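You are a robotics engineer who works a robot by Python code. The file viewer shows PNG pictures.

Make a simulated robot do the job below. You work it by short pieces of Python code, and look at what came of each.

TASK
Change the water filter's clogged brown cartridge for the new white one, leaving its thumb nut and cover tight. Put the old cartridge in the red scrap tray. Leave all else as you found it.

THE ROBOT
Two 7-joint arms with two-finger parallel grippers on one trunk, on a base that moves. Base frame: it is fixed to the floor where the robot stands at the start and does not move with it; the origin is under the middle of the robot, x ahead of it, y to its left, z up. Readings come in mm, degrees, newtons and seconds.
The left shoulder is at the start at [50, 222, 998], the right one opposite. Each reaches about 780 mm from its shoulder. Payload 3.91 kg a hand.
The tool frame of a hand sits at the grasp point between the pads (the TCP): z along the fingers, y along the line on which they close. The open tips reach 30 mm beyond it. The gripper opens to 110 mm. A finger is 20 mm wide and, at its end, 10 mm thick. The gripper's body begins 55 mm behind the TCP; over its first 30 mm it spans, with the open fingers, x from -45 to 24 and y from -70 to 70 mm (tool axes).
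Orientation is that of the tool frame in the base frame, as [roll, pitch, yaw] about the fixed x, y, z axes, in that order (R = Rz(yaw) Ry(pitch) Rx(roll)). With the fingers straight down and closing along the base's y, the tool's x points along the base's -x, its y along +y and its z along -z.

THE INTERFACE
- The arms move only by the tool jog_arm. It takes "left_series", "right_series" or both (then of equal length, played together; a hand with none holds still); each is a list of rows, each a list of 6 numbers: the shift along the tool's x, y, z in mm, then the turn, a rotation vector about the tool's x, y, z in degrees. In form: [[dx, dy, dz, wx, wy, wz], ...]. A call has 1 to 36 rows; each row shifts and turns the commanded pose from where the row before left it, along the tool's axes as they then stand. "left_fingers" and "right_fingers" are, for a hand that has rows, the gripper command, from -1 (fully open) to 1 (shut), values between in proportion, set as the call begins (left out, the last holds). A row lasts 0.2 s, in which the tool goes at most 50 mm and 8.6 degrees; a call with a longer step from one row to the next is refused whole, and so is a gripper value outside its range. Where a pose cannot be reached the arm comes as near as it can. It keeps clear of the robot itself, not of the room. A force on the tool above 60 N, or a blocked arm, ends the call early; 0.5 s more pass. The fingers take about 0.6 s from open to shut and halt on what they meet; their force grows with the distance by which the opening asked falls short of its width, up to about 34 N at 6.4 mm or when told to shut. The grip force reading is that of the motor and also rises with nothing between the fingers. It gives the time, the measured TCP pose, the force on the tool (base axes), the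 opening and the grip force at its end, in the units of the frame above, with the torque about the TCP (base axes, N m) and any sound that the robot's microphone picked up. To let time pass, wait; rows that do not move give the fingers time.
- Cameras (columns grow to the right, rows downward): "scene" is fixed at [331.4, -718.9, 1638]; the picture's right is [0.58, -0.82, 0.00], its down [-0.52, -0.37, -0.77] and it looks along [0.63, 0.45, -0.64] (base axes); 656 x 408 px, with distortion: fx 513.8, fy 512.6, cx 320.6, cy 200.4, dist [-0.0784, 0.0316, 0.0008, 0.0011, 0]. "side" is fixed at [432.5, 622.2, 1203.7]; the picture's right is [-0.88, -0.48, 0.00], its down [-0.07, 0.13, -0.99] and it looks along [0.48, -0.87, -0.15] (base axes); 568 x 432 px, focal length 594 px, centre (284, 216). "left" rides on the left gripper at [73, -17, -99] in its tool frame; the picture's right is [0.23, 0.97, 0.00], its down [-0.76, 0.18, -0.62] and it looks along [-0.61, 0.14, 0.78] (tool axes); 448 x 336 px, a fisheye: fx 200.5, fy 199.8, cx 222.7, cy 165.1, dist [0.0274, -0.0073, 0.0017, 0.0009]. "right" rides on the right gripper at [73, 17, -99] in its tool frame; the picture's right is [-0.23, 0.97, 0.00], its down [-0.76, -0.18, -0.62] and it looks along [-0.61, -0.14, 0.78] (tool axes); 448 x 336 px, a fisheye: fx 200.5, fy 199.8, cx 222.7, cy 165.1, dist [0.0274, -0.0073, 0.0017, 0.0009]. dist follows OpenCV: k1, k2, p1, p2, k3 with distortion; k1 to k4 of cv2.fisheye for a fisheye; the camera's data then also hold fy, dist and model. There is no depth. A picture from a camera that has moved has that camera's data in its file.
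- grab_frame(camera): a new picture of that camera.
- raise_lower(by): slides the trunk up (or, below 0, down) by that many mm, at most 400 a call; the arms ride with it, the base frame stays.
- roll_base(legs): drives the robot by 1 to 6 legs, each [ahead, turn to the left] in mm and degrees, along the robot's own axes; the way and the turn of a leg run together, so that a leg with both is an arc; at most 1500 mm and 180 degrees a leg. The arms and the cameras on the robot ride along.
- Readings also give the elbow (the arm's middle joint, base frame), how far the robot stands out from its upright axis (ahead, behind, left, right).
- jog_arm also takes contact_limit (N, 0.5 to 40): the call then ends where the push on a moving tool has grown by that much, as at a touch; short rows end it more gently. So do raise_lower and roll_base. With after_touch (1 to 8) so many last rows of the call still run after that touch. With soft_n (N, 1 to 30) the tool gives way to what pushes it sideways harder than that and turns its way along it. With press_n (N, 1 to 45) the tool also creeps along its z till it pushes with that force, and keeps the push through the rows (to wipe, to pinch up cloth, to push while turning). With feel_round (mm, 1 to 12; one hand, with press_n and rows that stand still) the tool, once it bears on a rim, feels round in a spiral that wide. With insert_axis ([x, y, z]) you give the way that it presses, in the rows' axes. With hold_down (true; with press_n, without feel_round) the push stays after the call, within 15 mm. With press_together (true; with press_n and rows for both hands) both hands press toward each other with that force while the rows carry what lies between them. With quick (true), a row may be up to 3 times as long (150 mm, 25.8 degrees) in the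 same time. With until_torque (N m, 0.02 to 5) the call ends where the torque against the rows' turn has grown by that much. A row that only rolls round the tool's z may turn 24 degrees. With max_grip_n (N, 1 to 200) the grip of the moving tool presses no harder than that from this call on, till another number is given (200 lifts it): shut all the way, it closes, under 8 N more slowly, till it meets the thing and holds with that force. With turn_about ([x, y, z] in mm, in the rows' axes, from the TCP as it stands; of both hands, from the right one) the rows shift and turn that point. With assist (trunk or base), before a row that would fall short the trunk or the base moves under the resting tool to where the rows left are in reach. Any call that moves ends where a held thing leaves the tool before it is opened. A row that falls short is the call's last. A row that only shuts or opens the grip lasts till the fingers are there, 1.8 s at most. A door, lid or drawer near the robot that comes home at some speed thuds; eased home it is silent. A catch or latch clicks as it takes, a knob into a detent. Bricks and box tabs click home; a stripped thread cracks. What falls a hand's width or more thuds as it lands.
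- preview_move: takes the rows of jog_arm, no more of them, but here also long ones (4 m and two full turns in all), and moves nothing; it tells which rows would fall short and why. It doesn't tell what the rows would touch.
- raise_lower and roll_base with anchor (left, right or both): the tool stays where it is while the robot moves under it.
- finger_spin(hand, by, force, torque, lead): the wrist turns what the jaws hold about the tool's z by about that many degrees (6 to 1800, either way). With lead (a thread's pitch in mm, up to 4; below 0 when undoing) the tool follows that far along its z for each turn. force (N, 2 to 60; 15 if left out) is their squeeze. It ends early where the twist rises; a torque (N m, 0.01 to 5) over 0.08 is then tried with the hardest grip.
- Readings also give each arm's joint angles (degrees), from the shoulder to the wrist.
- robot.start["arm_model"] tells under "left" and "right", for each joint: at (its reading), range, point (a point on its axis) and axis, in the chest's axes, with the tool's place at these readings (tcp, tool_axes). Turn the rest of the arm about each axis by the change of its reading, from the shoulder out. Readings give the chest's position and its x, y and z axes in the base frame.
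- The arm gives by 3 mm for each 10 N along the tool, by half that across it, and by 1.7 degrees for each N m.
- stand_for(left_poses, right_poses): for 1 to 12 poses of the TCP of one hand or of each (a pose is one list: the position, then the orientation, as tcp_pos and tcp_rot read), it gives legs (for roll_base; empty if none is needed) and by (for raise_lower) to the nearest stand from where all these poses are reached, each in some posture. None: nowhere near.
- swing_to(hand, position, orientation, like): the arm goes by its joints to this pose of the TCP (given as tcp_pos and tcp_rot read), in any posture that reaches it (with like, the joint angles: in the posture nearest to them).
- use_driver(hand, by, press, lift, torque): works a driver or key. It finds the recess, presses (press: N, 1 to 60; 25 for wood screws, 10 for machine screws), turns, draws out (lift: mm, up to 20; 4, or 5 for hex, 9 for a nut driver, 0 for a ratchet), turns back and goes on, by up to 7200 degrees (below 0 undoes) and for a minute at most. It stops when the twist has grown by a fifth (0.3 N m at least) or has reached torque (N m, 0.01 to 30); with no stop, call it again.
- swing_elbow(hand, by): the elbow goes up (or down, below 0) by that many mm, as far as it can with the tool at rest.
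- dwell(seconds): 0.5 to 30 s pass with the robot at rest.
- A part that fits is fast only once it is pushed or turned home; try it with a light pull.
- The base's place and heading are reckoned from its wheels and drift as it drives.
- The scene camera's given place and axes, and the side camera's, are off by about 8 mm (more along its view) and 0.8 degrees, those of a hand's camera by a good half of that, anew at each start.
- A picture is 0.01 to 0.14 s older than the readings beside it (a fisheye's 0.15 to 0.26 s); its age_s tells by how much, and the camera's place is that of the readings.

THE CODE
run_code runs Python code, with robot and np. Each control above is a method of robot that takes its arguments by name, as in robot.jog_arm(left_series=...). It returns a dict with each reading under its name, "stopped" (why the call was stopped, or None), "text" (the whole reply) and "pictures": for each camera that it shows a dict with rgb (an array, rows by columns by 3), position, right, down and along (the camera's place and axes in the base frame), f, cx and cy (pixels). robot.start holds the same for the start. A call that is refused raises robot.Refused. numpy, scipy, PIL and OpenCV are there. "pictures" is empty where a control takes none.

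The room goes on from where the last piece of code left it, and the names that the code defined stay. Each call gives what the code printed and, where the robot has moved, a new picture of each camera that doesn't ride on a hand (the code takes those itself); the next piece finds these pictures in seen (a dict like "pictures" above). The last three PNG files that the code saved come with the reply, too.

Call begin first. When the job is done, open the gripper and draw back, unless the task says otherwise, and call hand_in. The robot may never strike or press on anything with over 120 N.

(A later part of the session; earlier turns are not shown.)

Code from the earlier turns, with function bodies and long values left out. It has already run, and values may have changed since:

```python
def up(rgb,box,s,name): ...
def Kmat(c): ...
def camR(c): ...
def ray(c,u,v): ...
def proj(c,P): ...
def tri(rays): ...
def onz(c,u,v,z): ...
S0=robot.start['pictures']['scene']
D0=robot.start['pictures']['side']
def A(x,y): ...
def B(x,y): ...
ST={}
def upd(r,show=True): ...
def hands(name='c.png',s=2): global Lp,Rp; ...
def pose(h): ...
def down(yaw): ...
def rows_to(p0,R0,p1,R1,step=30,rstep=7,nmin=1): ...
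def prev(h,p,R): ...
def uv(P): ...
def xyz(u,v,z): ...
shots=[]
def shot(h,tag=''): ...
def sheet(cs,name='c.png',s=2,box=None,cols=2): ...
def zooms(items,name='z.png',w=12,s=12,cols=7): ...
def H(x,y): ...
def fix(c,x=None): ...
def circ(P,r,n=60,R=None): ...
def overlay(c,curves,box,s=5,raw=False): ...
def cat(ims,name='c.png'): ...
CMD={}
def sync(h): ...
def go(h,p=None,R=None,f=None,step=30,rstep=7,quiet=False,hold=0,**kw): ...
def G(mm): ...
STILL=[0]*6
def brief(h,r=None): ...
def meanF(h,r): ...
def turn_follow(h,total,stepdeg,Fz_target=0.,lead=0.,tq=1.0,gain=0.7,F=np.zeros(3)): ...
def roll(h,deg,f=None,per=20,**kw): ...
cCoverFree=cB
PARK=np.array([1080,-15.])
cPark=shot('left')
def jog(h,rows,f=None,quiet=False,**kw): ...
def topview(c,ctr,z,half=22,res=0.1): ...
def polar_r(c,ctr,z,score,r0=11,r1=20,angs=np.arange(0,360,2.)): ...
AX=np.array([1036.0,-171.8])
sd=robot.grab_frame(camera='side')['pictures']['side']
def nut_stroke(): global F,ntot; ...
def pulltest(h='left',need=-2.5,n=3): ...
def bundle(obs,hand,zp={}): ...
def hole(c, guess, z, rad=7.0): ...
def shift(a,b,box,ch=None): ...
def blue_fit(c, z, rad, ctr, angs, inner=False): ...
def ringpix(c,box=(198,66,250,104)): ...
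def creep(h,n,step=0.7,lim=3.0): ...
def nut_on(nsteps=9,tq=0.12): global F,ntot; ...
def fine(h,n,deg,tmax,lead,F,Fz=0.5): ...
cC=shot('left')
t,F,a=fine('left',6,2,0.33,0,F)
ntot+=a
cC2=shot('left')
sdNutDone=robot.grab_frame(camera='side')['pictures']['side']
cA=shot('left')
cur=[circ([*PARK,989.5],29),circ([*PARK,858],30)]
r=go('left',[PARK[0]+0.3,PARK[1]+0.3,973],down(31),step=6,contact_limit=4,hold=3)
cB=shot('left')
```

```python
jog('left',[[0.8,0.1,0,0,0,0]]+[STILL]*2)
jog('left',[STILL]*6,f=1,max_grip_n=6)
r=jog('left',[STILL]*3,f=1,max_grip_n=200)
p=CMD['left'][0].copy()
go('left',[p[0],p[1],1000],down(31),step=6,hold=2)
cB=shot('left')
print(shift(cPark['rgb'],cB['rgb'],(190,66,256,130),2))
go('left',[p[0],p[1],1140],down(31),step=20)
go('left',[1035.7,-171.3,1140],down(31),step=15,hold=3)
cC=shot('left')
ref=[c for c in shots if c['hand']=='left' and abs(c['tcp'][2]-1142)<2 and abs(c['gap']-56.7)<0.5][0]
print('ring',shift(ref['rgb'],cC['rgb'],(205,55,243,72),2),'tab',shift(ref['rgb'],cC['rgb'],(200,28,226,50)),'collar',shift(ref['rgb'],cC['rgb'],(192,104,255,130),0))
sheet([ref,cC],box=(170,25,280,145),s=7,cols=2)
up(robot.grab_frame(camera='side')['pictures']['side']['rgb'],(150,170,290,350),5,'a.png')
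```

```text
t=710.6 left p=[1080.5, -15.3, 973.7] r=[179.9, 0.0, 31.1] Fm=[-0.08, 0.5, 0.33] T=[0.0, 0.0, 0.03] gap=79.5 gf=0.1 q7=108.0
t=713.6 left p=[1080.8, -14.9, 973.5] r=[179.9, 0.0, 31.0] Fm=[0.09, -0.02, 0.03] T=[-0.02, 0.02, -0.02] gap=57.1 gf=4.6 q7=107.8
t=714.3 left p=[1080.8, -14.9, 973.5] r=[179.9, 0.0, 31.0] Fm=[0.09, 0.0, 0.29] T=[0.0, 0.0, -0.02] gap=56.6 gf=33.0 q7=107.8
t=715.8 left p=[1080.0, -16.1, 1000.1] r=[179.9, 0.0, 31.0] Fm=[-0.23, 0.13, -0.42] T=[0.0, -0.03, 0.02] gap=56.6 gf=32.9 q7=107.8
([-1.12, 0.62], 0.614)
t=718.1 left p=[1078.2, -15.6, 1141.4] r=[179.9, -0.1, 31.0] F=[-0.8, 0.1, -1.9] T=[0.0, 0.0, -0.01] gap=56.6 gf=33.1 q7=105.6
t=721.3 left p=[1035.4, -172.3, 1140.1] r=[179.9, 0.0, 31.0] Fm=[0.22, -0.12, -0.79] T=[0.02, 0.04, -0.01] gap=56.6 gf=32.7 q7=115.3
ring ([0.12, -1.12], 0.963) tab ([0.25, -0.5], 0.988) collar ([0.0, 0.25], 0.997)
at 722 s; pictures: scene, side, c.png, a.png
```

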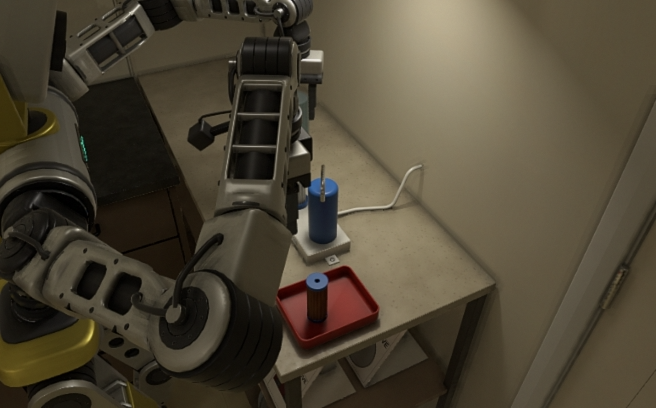

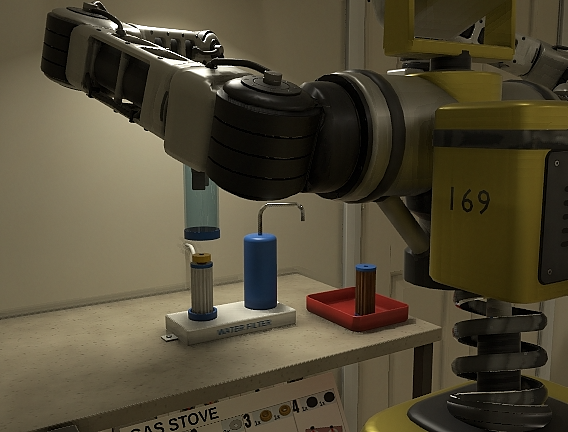

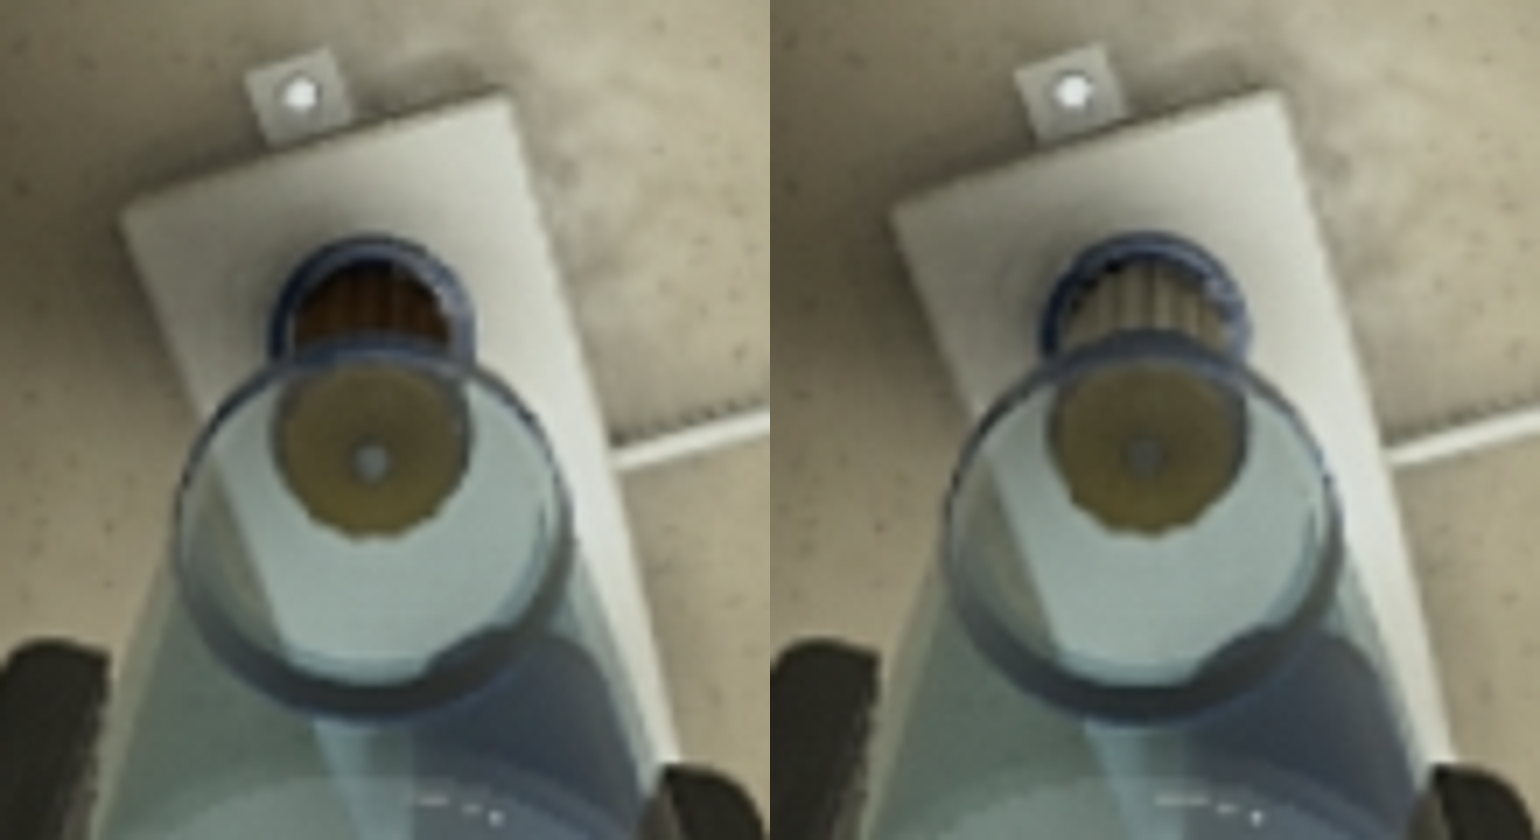

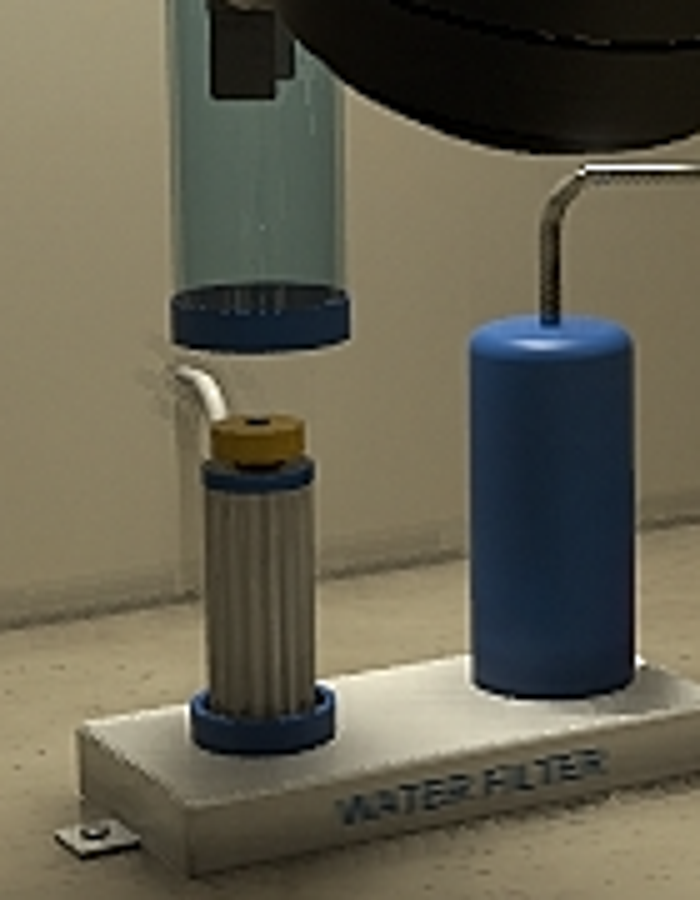

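```python
jog('left',[[1.3,0.1,0,0,0,0]]+[STILL]*2,quiet=True)
p=CMD['left'][0].copy(); print(p)
r=go('left',[p[0],p[1],1020],down(31),step=5,contact_limit=4,hold=3); assert not r['stopped']
cC=shot('left')
print('tab',shift(cCoverFree['rgb'],cC['rgb'],(194,31,221,55)))
sheet([cCoverFree,cC],box=(170,25,280,145),s=7,cols=2)
sd5=robot.grab_frame(camera='side')['pictures']['side']
up(sd5['rgb'],(175,285,235,330),14,'a.png')
```

```text
[1036.8 -170.9 1139.9]
t=728.1 left p=[1037.4, -170.5, 1020.3] r=[179.9, 0.0, 31.0] Fm=[0.05, -0.06, -1.08] T=[-0.02, 0.01, -0.02] gap=56.6 gf=32.6 q7=118.1
tab ([0.75, 0.5], 0.978)
at 729 s; pictures: scene, side, c.png, a.png
```

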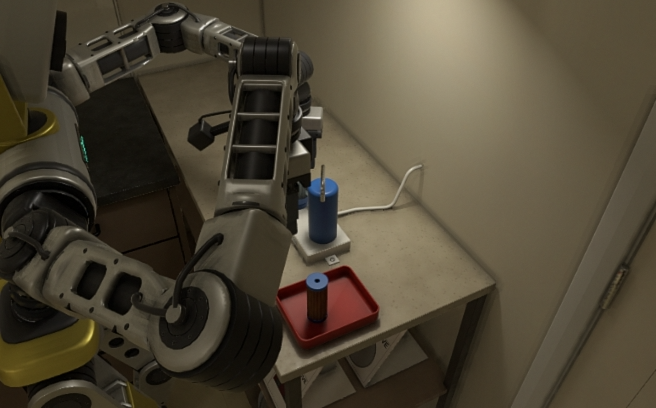

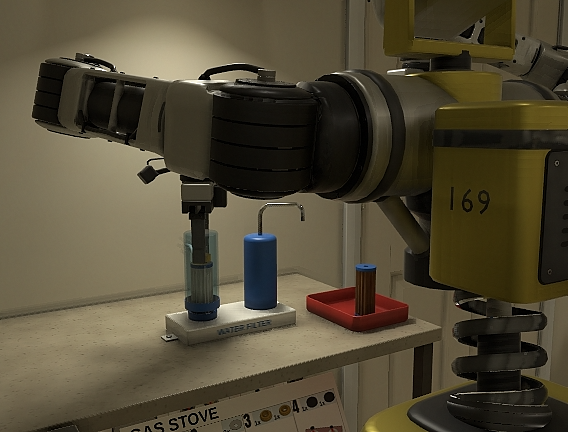

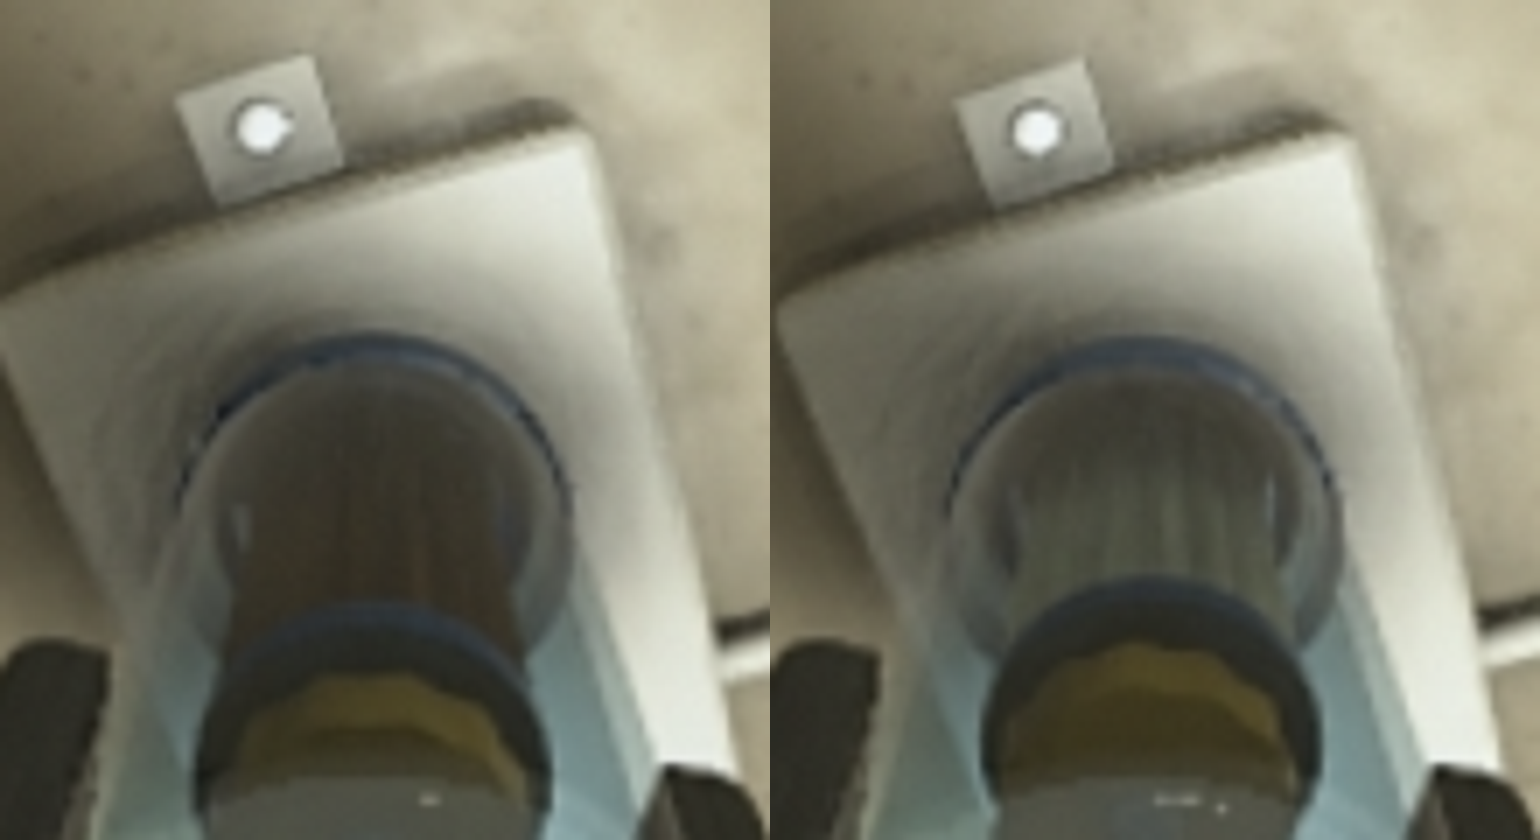

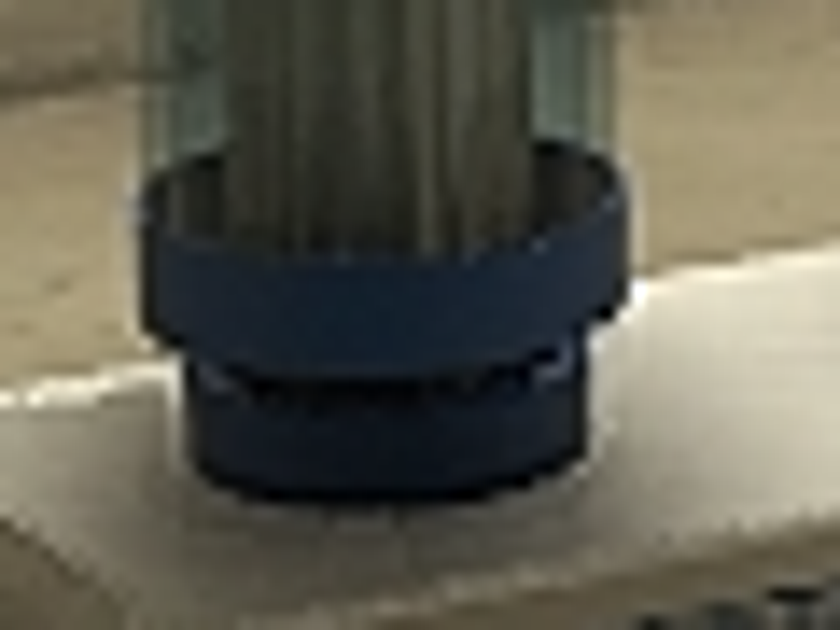

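```python
jog('left',[[-0.3,0.2,0,0,0,0]]+[STILL]*2,quiet=True)
F=creep('left',20,step=0.8,lim=1.5)
cC=shot('left')
print('tab',shift(cCoverFree['rgb'],cC['rgb'],(194,31,221,55)))
zc=CMD['left'][0][2]
if zc<1011.5:
    F=turn_follow('left',240,20,Fz_target=3.0,lead=3,F=F,tq=0.2)
cC=shot('left'); sheet([cC])
sd5=robot.grab_frame(camera='side')['pictures']['side']
up(sd5['rgb'],(150,170,290,350),5,'a.png')
```

```text
t=741.3 left p=[1035.7, -170.9, 1011.2] r=[179.9, -0.1, 31.0] Fm=[0.09, 0.34, 2.64] T=[0.05, 0.01, 0.01] gap=56.6 gf=32.8 q7=118.0
steps 13 cmd [1036.5 -171.2 1009.4]
tab ([-0.12, 0.75], 0.994)
t=743.3 left p=[1035.7, -171.0, 1011.0] r=[180.0, 0.0, 11.2] Fm=[0.4, -0.67, 2.51] T=[0.02, -0.02, 0.04] gap=56.6 gf=32.5 q7=98.2
t=744.8 left p=[1035.7, -171.2, 1010.8] r=[180.0, -0.2, -8.7] Fm=[0.66, -0.29, 2.85] T=[-0.01, 0.01, 0.01] gap=56.6 gf=33.3 q7=78.3
t=746.3 left p=[1035.7, -171.3, 1010.7] r=[179.8, 0.0, -28.8] Fm=[0.58, 0.09, 2.78] T=[0.04, 0.04, 0.01] gap=56.6 gf=32.0 q7=58.4
t=747.8 left p=[1036.2, -172.3, 1010.2] r=[179.9, -0.1, -48.9] Fm=[0.28, -0.32, 3.15] T=[-0.02, -0.02, 0.04] gap=56.6 gf=32.3 q7=38.4
t=749.3 left p=[1036.1, -172.4, 1010.0] r=[179.9, -0.1, -68.7] Fm=[0.45, -0.15, 2.68] T=[0.02, 0.02, 0.03] gap=56.6 gf=32.5 q7=18.6
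t=750.8 left p=[1035.9, -172.4, 1009.9] r=[-179.9, 0.0, -88.6] Fm=[1.73, -2.83, 2.62] T=[0.04, 0.04, -0.03] gap=56.6 gf=32.1 q7=-1.3
t=752.3 left p=[1035.8, -172.4, 1009.7] r=[179.9, 0.0, -108.8] Fm=[0.72, -0.3, 2.83] T=[-0.04, 0.0, 0.07] gap=56.6 gf=32.9 q7=-21.4
t=753.8 left p=[1036.2, -172.3, 1009.1] r=[179.9, -0.1, -129.0] Fm=[-2.55, 0.98, 2.67] T=[-0.01, -0.04, 0.03] gap=56.6 gf=33.0 q7=-41.6
t=755.3 left p=[1036.1, -172.2, 1009.0] r=[179.9, -0.1, -148.8] Fm=[-0.7, 1.43, 4.96] T=[0.02, -0.01, 0.05] gap=56.6 gf=32.5 q7=-61.3
t=756.8 left p=[1036.0, -172.0, 1008.8] r=[179.9, -0.1, -169.1] Fm=[-2.37, 1.19, 3.06] T=[0.02, -0.02, 0.02] gap=56.6 gf=33.0 q7=-81.5
t=758.3 left p=[1036.0, -171.9, 1008.6] r=[179.9, 0.0, 170.8] Fm=[-0.23, -0.51, 3.26] T=[-0.04, 0.02, 0.05] gap=56.6 gf=32.5 q7=-101.4
t=759.8 left p=[1036.4, -171.1, 1008.9] r=[180.0, -0.1, 150.7] Fm=[-1.04, -0.99, 3.14] T=[0.04, -0.01, 0.0] gap=56.6 gf=32.3 q7=-121.5
at 760 s; pictures: scene, side, c.png, a.png
```

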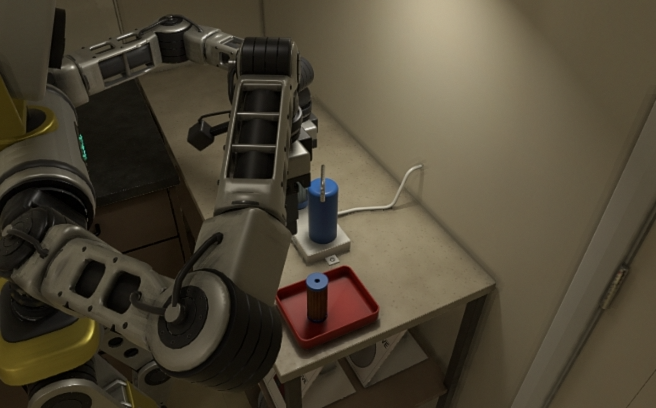

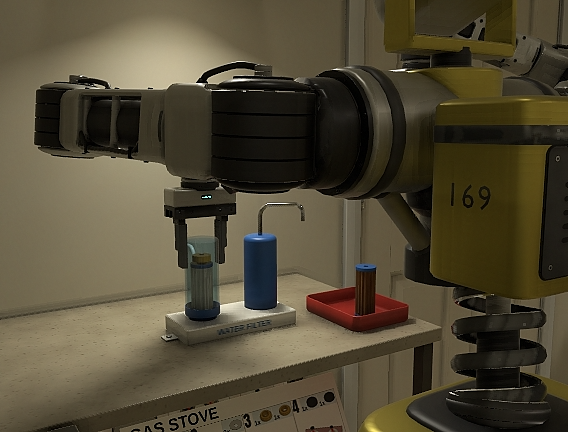

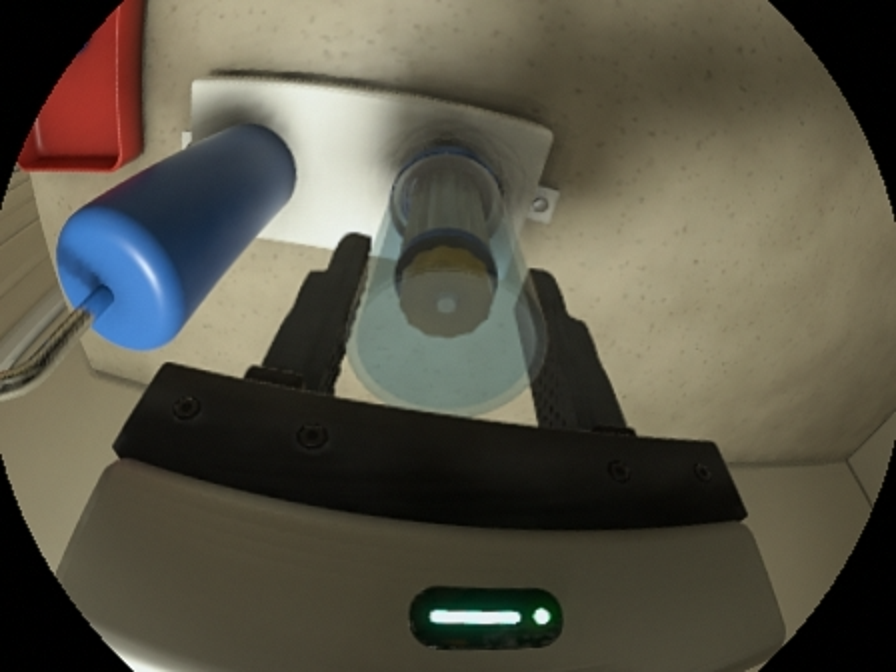

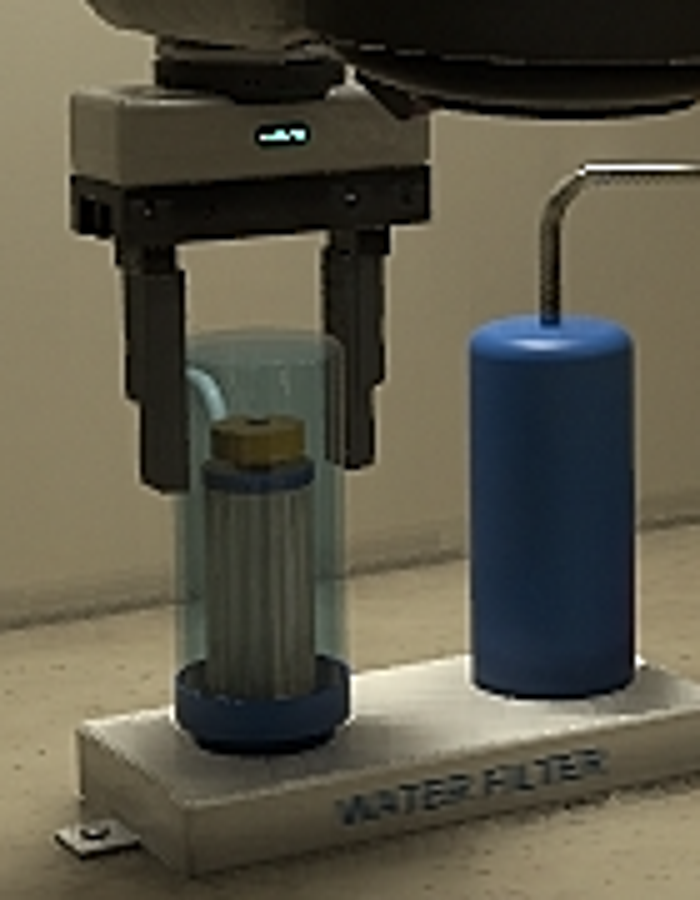

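```python
free=pulltest(n=6); print('free',free); assert not free
ctot=240; AX=np.array([1036.1,-171.7])
def cover_on(deg,y0=41):
    global ctot,F
    z=1007
    jog('left',[STILL]*3,f=G(76),quiet=True)
    yaw=CMD['left'][1].as_euler('xyz',degrees=True)[2]
    go('left',[*AX,z],down(yaw),quiet=True)
    roll('left',-((y0-yaw)%360),quiet=True)
    go('left',[*AX,z],down(y0),hold=1,quiet=True)
    jog('left',[STILL]*4,f=1,max_grip_n=10,quiet=True)
    r=jog('left',[STILL]*3,f=1,max_grip_n=200)
    F=meanF('left',r)
    for i in range(deg//30):
        F=turn_follow('left',30,30,Fz_target=1.0,lead=3,F=F,tq=0.25); ctot+=30
        if ST['stopped'] or ST['left_ft_torque'][2]>0.15: return True
    return False
jog('left',[[0,0,1,0,0,0]]+[STILL]*2,quiet=True)
for d in(270,270,210):
    t=cover_on(d); print('total',ctot,t)
    if t: break
cC=shot('left'); sheet([cC])
sd5=robot.grab_frame(camera='side')['pictures']['side']
up(sd5['rgb'],(150,170,290,350),5,'a.png')
```

```text
t=761.2 left p=[1036.4, -171.1, 1008.9] r=[180.0, -0.1, 150.7] Fm=[-1.0, -1.27, 3.29] T=[0.04, 0.01, -0.01] gap=56.6 gf=32.2 q7=-121.5
t=762.1 left p=[1036.3, -171.1, 1008.9] r=[179.9, -0.1, 150.8] Fm=[0.15, -0.66, 0.66] T=[-0.05, 0.03, -0.04] gap=56.6 gf=33.5 q7=-121.3
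t=763.0 left p=[1036.3, -171.1, 1008.9] r=[179.9, -0.1, 150.8] Fm=[-0.06, -0.16, -2.39] T=[-0.01, 0.0, -0.04] gap=56.6 gf=32.7 q7=-121.3
t=763.9 left p=[1036.4, -171.1, 1008.9] r=[179.9, -0.1, 150.8] Fm=[-1.05, 0.19, -5.76] T=[-0.03, -0.02, -0.02] gap=56.6 gf=33.0 q7=-121.3
free False
t=772.7 left p=[1036.0, -171.5, 1007.6] r=[-179.9, -0.1, 41.0] Fm=[0.25, 0.21, -0.15] T=[-0.02, 0.02, 0.02] gap=57.7 gf=33.2 q7=128.3
t=774.4 left p=[1036.0, -171.4, 1007.4] r=[-179.9, -0.1, 11.1] Fm=[-0.37, 0.39, 0.09] T=[0.02, -0.01, -0.05] gap=57.7 gf=32.7 q7=98.5
t=776.1 left p=[1035.6, -171.2, 1005.1] r=[-179.8, -0.1, -18.9] Fm=[0.3, -0.04, 2.43] T=[0.0, -0.01, 0.0] gap=57.7 gf=33.1 q7=68.7
t=777.8 left p=[1035.6, -171.1, 1004.9] r=[-179.9, -0.2, -49.1] Fm=[-0.21, 0.14, 0.11] T=[0.02, -0.03, 0.0] gap=57.7 gf=33.6 q7=38.6
t=779.5 left p=[1035.7, -171.1, 1004.6] r=[-179.9, -0.1, -79.2] Fm=[0.99, 0.4, 0.19] T=[-0.02, -0.02, -0.04] gap=57.7 gf=33.4 q7=8.6
t=781.2 left p=[1036.8, -170.7, 1006.4] r=[-179.9, 0.0, -108.8] Fm=[0.7, 0.93, 2.49] T=[0.02, 0.0, -0.04] gap=57.7 gf=33.8 q7=-21.2
t=782.9 left p=[1036.9, -170.8, 1006.1] r=[-179.9, -0.1, -138.9] Fm=[1.86, 0.79, 0.39] T=[0.01, 0.01, -0.03] gap=57.7 gf=33.6 q7=-51.2
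t=784.6 left p=[1037.0, -170.9, 1005.9] r=[-180.0, 0.0, -169.0] Fm=[0.48, 0.33, 0.15] T=[0.0, -0.03, -0.04] gap=57.7 gf=33.3 q7=-81.4
t=786.3 left p=[1036.5, -172.0, 1005.3] r=[-179.9, -0.1, 161.0] Fm=[0.09, -0.5, 0.45] T=[0.01, -0.03, -0.04] gap=57.7 gf=33.6 q7=-111.4
t=788.0 left p=[1036.5, -172.1, 1005.0] r=[-179.8, -0.1, 130.9] Fm=[0.56, -0.01, 3.09] T=[-0.01, 0.03, 0.03] gap=57.7 gf=33.1 q7=-141.5
total 510 False
t=796.6 left p=[1035.5, -170.8, 1007.5] r=[179.8, -0.2, 41.2] Fm=[-0.18, -0.17, 0.22] T=[-0.01, -0.03, 0.02] gap=57.5 gf=33.2 q7=128.9
t=798.3 left p=[1035.5, -170.8, 1007.3] r=[179.8, -0.1, 11.2] Fm=[-0.01, 0.27, -0.39] T=[0.03, 0.01, -0.03] gap=57.5 gf=33.2 q7=98.9
t=800.0 left p=[1035.6, -172.0, 1006.1] r=[180.0, 0.0, -18.9] Fm=[0.78, 0.25, 0.02] T=[0.01, -0.03, -0.06] gap=57.5 gf=32.8 q7=68.9
t=801.7 left p=[1035.6, -172.0, 1005.9] r=[179.9, -0.1, -49.0] Fm=[-0.1, 0.27, -0.2] T=[-0.01, 0.0, -0.05] gap=57.5 gf=32.5 q7=38.7
t=803.4 left p=[1035.5, -172.0, 1005.6] r=[179.9, -0.1, -79.1] Fm=[-0.05, 0.21, -0.16] T=[0.0, 0.03, -0.03] gap=57.5 gf=33.2 q7=8.6
t=805.1 left p=[1037.4, -171.7, 1005.1] r=[179.8, 0.0, -109.0] Fm=[0.39, -0.18, 2.42] T=[-0.01, -0.01, 0.04] gap=57.5 gf=32.9 q7=-21.4
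t=806.8 left p=[1037.4, -171.7, 1004.8] r=[179.7, -0.1, -139.0] Fm=[-1.19, 1.97, 1.36] T=[-0.02, -0.02, 0.06] gap=57.5 gf=33.4 q7=-51.4
t=808.5 left p=[1037.3, -171.6, 1004.6] r=[180.0, -0.1, -168.7] Fm=[-0.08, -0.22, -0.02] T=[-0.04, -0.03, -0.04] gap=57.5 gf=33.0 q7=-81.1
t=810.2 left p=[1036.6, -171.0, 1004.1] r=[179.9, 0.0, 161.0] Fm=[0.77, 0.05, 2.49] T=[0.0, 0.02, 0.02] gap=57.5 gf=33.2 q7=-111.3
t=811.9 left p=[1036.7, -171.0, 1003.9] r=[179.9, -0.1, 130.9] Fm=[-0.85, 2.02, -0.19] T=[-0.03, -0.01, 0.0] gap=57.5 gf=33.5 q7=-141.2
total 780 False
t=820.3 left p=[1035.8, -172.3, 1007.7] r=[179.9, 0.0, 41.1] Fm=[-0.34, 0.45, 0.26] T=[0.01, -0.04, -0.03] gap=57.5 gf=33.5 q7=128.9
t=822.0 left p=[1035.8, -172.2, 1007.5] r=[179.8, 0.1, 11.0] Fm=[-0.22, 0.09, -0.07] T=[0.01, -0.01, -0.04] gap=57.5 gf=33.2 q7=98.8
t=823.7 left p=[1035.8, -172.2, 1007.2] r=[179.9, 0.1, -19.0] Fm=[0.06, -0.1, 0.03] T=[0.02, 0.0, -0.02] gap=57.5 gf=33.2 q7=68.7
t=825.4 left p=[1036.4, -171.1, 1006.7] r=[179.9, 0.1, -49.0] Fm=[1.6, -2.99, 0.12] T=[0.04, 0.01, 0.04] gap=57.5 gf=33.7 q7=38.8
t=827.1 left p=[1036.4, -171.1, 1006.4] r=[179.9, 0.1, -79.2] Fm=[0.93, 0.06, 2.63] T=[0.01, -0.01, 0.03] gap=57.5 gf=33.7 q7=8.5
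t=828.8 left p=[1036.4, -171.1, 1006.2] r=[179.8, 0.1, -109.2] Fm=[-0.79, 2.78, 2.42] T=[-0.02, -0.01, 0.03] gap=57.5 gf=32.8 q7=-21.5
t=830.5 left p=[1035.8, -171.2, 1004.7] r=[179.9, 0.3, -138.7] Fm=[2.39, 1.16, -0.02] T=[0.02, 0.05, 0.04] gap=57.5 gf=33.6 q7=-50.9
t=832.2 left p=[1035.8, -171.2, 1004.5] r=[179.9, 0.2, -169.1] Fm=[0.35, -0.29, -0.24] T=[-0.04, -0.04, -0.03] gap=57.5 gf=33.1 q7=-81.2
total 990 False
at 833 s; pictures: scene, side, c.png, a.png
```

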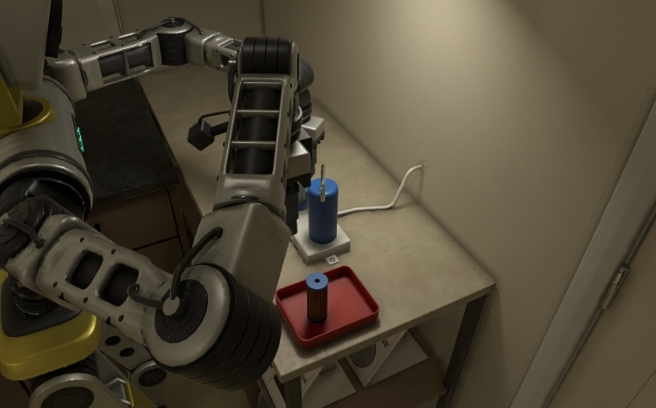

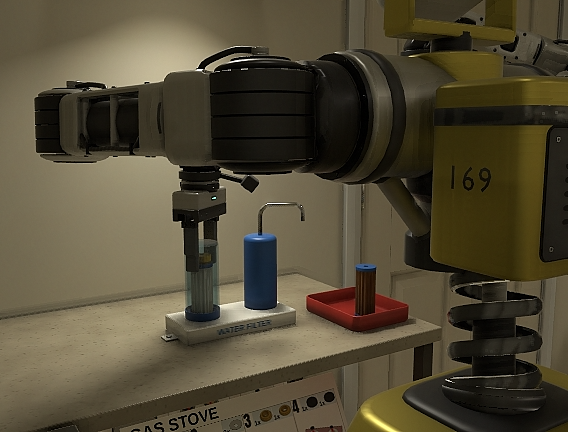

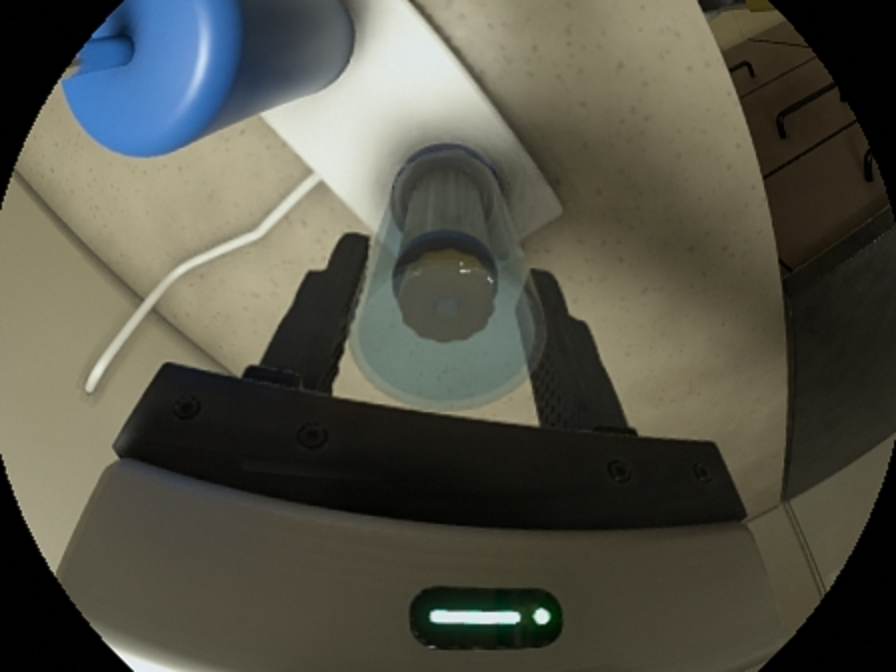

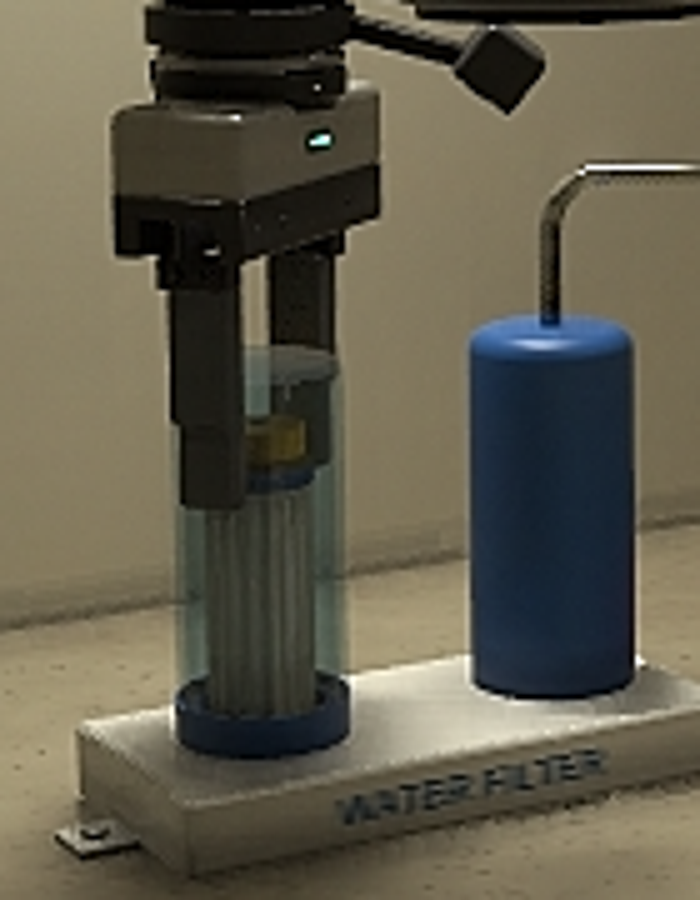

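```python
cover_on(0)
t,F,a=fine('left',36,5,0.43,3,F,Fz=0.5); ctot+=a; print(ctot,t)
cC=shot('left'); sheet([cC])
sd5=robot.grab_frame(camera='side')['pictures']['side']
up(sd5['rgb'],(150,170,290,350),5,'a.png')
```

```text
t=840.6 left p=[1036.1, -171.7, 1006.9] r=[-179.9, -0.2, 41.1] Fm=[0.53, -0.51, 0.42] T=[0.03, 0.02, 0.02] gap=57.9 gf=32.6 q7=129.0
5 yaw 36.1 Tz -0.01 F [ 0.1 -0.1  0.1] gap 57.9 z 1006.8 []
10 yaw 31.3 Tz 0.0 F [ 0.   0.  -0.2] gap 57.9 z 1006.8 []
15 yaw 26.3 Tz 0.0 F [-0.1  0.3 -0.2] gap 57.9 z 1006.7 []
20 yaw 21.2 Tz 0.03 F [ 0.  -0.1 -0.2] gap 57.9 z 1006.7 []
25 yaw 16.1 Tz 0.03 F [ 0.3  0.4 -0.1] gap 57.9 z 1006.7 []
30 yaw 11.3 Tz 0.01 F [0.4 0.3 2.8] gap 57.9 z 1006.6 []
35 yaw 6.4 Tz 0.02 F [ 1.9 -2.4  0.4] gap 57.9 z 1006.6 []
40 yaw 1.2 Tz 0.03 F [ 0.4 -0.1  0.4] gap 57.9 z 1006.5 []
45 yaw -3.8 Tz 0.01 F [-0.2  0.7 -0.1] gap 57.9 z 1006.5 []
50 yaw -8.8 Tz 0.01 F [0. 0. 0.] gap 57.9 z 1006.4 []
55 yaw -13.7 Tz 0.02 F [ 0.  -0.1  0.4] gap 57.9 z 1006.4 []
60 yaw -18.8 Tz 0.01 F [ 0.  -0.3  0.1] gap 57.9 z 1006.4 []
65 yaw -23.7 Tz 0.02 F [0.3 0.1 2.1] gap 57.9 z 1006.3 []
70 yaw -28.4 Tz 0.15 F [ 0.1 -0.   2.5] gap 57.9 z 1006.3 []
75 yaw -33.5 Tz 0.16 F [ 0.2 -0.1 -0.1] gap 57.9 z 1007.0 []
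80 yaw -38.4 Tz 0.26 F [-1.4  2.5  0.1] gap 57.9 z 1007.0 []
85 yaw -43.4 Tz 0.28 F [-0.3  0.  -0.1] gap 57.9 z 1007.0 []
90 yaw -48.2 Tz 0.28 F [-0.3  0.   2.6] gap 57.9 z 1006.9 []
95 yaw -51.7 Tz 1.13 F [0.6 1.4 0.5] gap 57.3 z 1006.9 []
1085 True
at 862 s; pictures: scene, side, c.png, a.png
```

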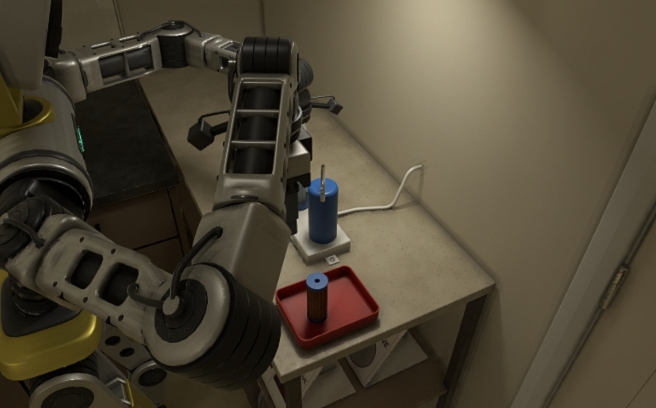

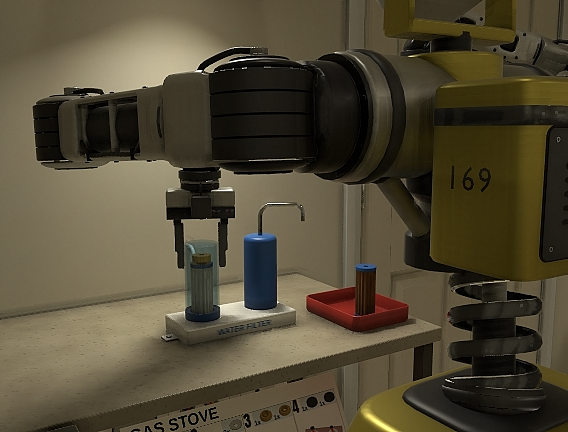

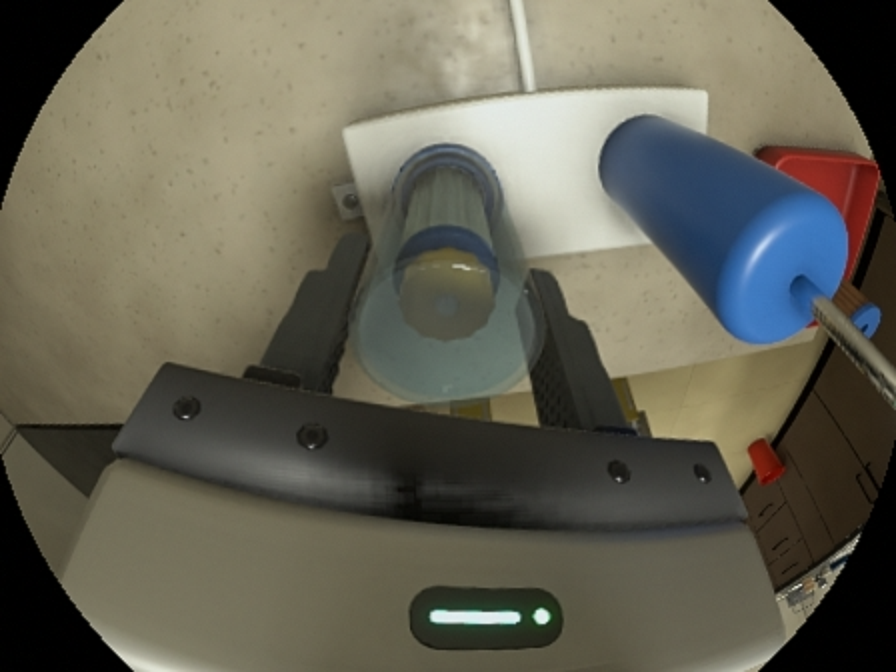

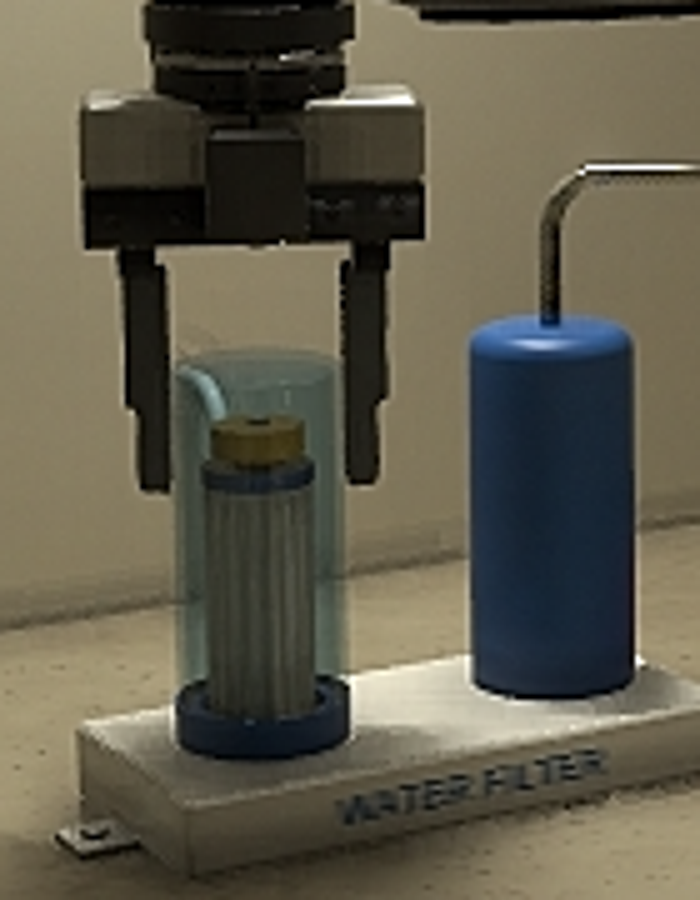

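```python
jog('left',[STILL]*4,f=G(80))
yaw=CMD['left'][1].as_euler('xyz',degrees=True)[2]
go('left',[*AX,1065],down(yaw),step=10)
go('left',[*AX,1130],down(yaw),step=20,f=-1,hold=2)
cF=shot('left')
go('left',[*AX,1180],down(-130),quiet=True)
go('left',xyz(860,450,1230),down(151),step=20)
go('right',xyz(800,20,1240),down(151),f=-1,hold=3)
upd(robot.roll_base(legs=[[-150,0]]),False); print(ST['robot x, y, heading'],ST['stopped'])
upd(robot.dwell(seconds=3),False); brief('left'); brief('right')
sF=robot.grab_frame(camera='side')['pictures']['side']; cFs=robot.grab_frame(camera='scene')['pictures']['scene']
up(np.vstack([D0['rgb'][190:360,150:430],sF['rgb'][190:360,150:430]]),(0,0,280,340),4,'a.png')
up(np.hstack([S0['rgb'][130:360,240:460],cFs['rgb'][130:360,240:460]]),(0,0,440,230),4,'b.png')
sheet([cF])
```

```text
t=863.2 left p=[1035.4, -171.1, 1006.9] r=[-179.9, -0.2, -53.8] Fm=[0.25, 0.38, -0.11] T=[-0.02, -0.04, 0.0] gap=79.5 gf=0.1 q7=34.3
t=864.8 left p=[1035.0, -170.8, 1063.9] r=[-179.9, -0.2, -53.7] F=[0.4, 0.5, 0.6] T=[-0.02, -0.01, 0.01] gap=79.5 gf=0.1 q7=34.0
t=866.1 left p=[1034.9, -170.6, 1131.6] r=[-179.9, -0.2, -53.7] Fm=[-0.54, -0.03, 0.06] T=[0.04, 0.01, 0.02] gap=110.0 gf=0.1 q7=33.0
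t=872.3 left p=[970.0, -18.4, 1228.6] r=[-179.8, 0.4, 151.0] F=[0.5, -0.8, -0.6] T=[0.0, -0.02, -0.01] gap=110.0 gf=0.0 q7=-115.9
t=873.4 right p=[711.5, -365.0, 1237.9] r=[179.8, 0.1, 151.0] Fm=[-0.19, 0.24, 0.29] T=[-0.03, -0.01, 0.0] gap=109.7 gf=0.0 q7=-117.0
[421.3, 76.0, -29.0] None
t=878.1 left p=[835.7, 56.9, 1228.7] r=[180.0, 0.4, 151.2] F=[0.9, -0.5, 0.5] T=[0.03, 0.02, -0.02] gap=110.0 gf=0.1 q7=-115.7
t=878.1 right p=[574.6, -290.5, 1239.3] r=[179.8, 0.1, 151.0] F=[0.4, 0.5, -0.1] T=[0.03, 0.01, -0.02] gap=109.7 gf=0.1 q7=-117.1
at 878 s; pictures: scene, side, a.png, b.png, c.png
```

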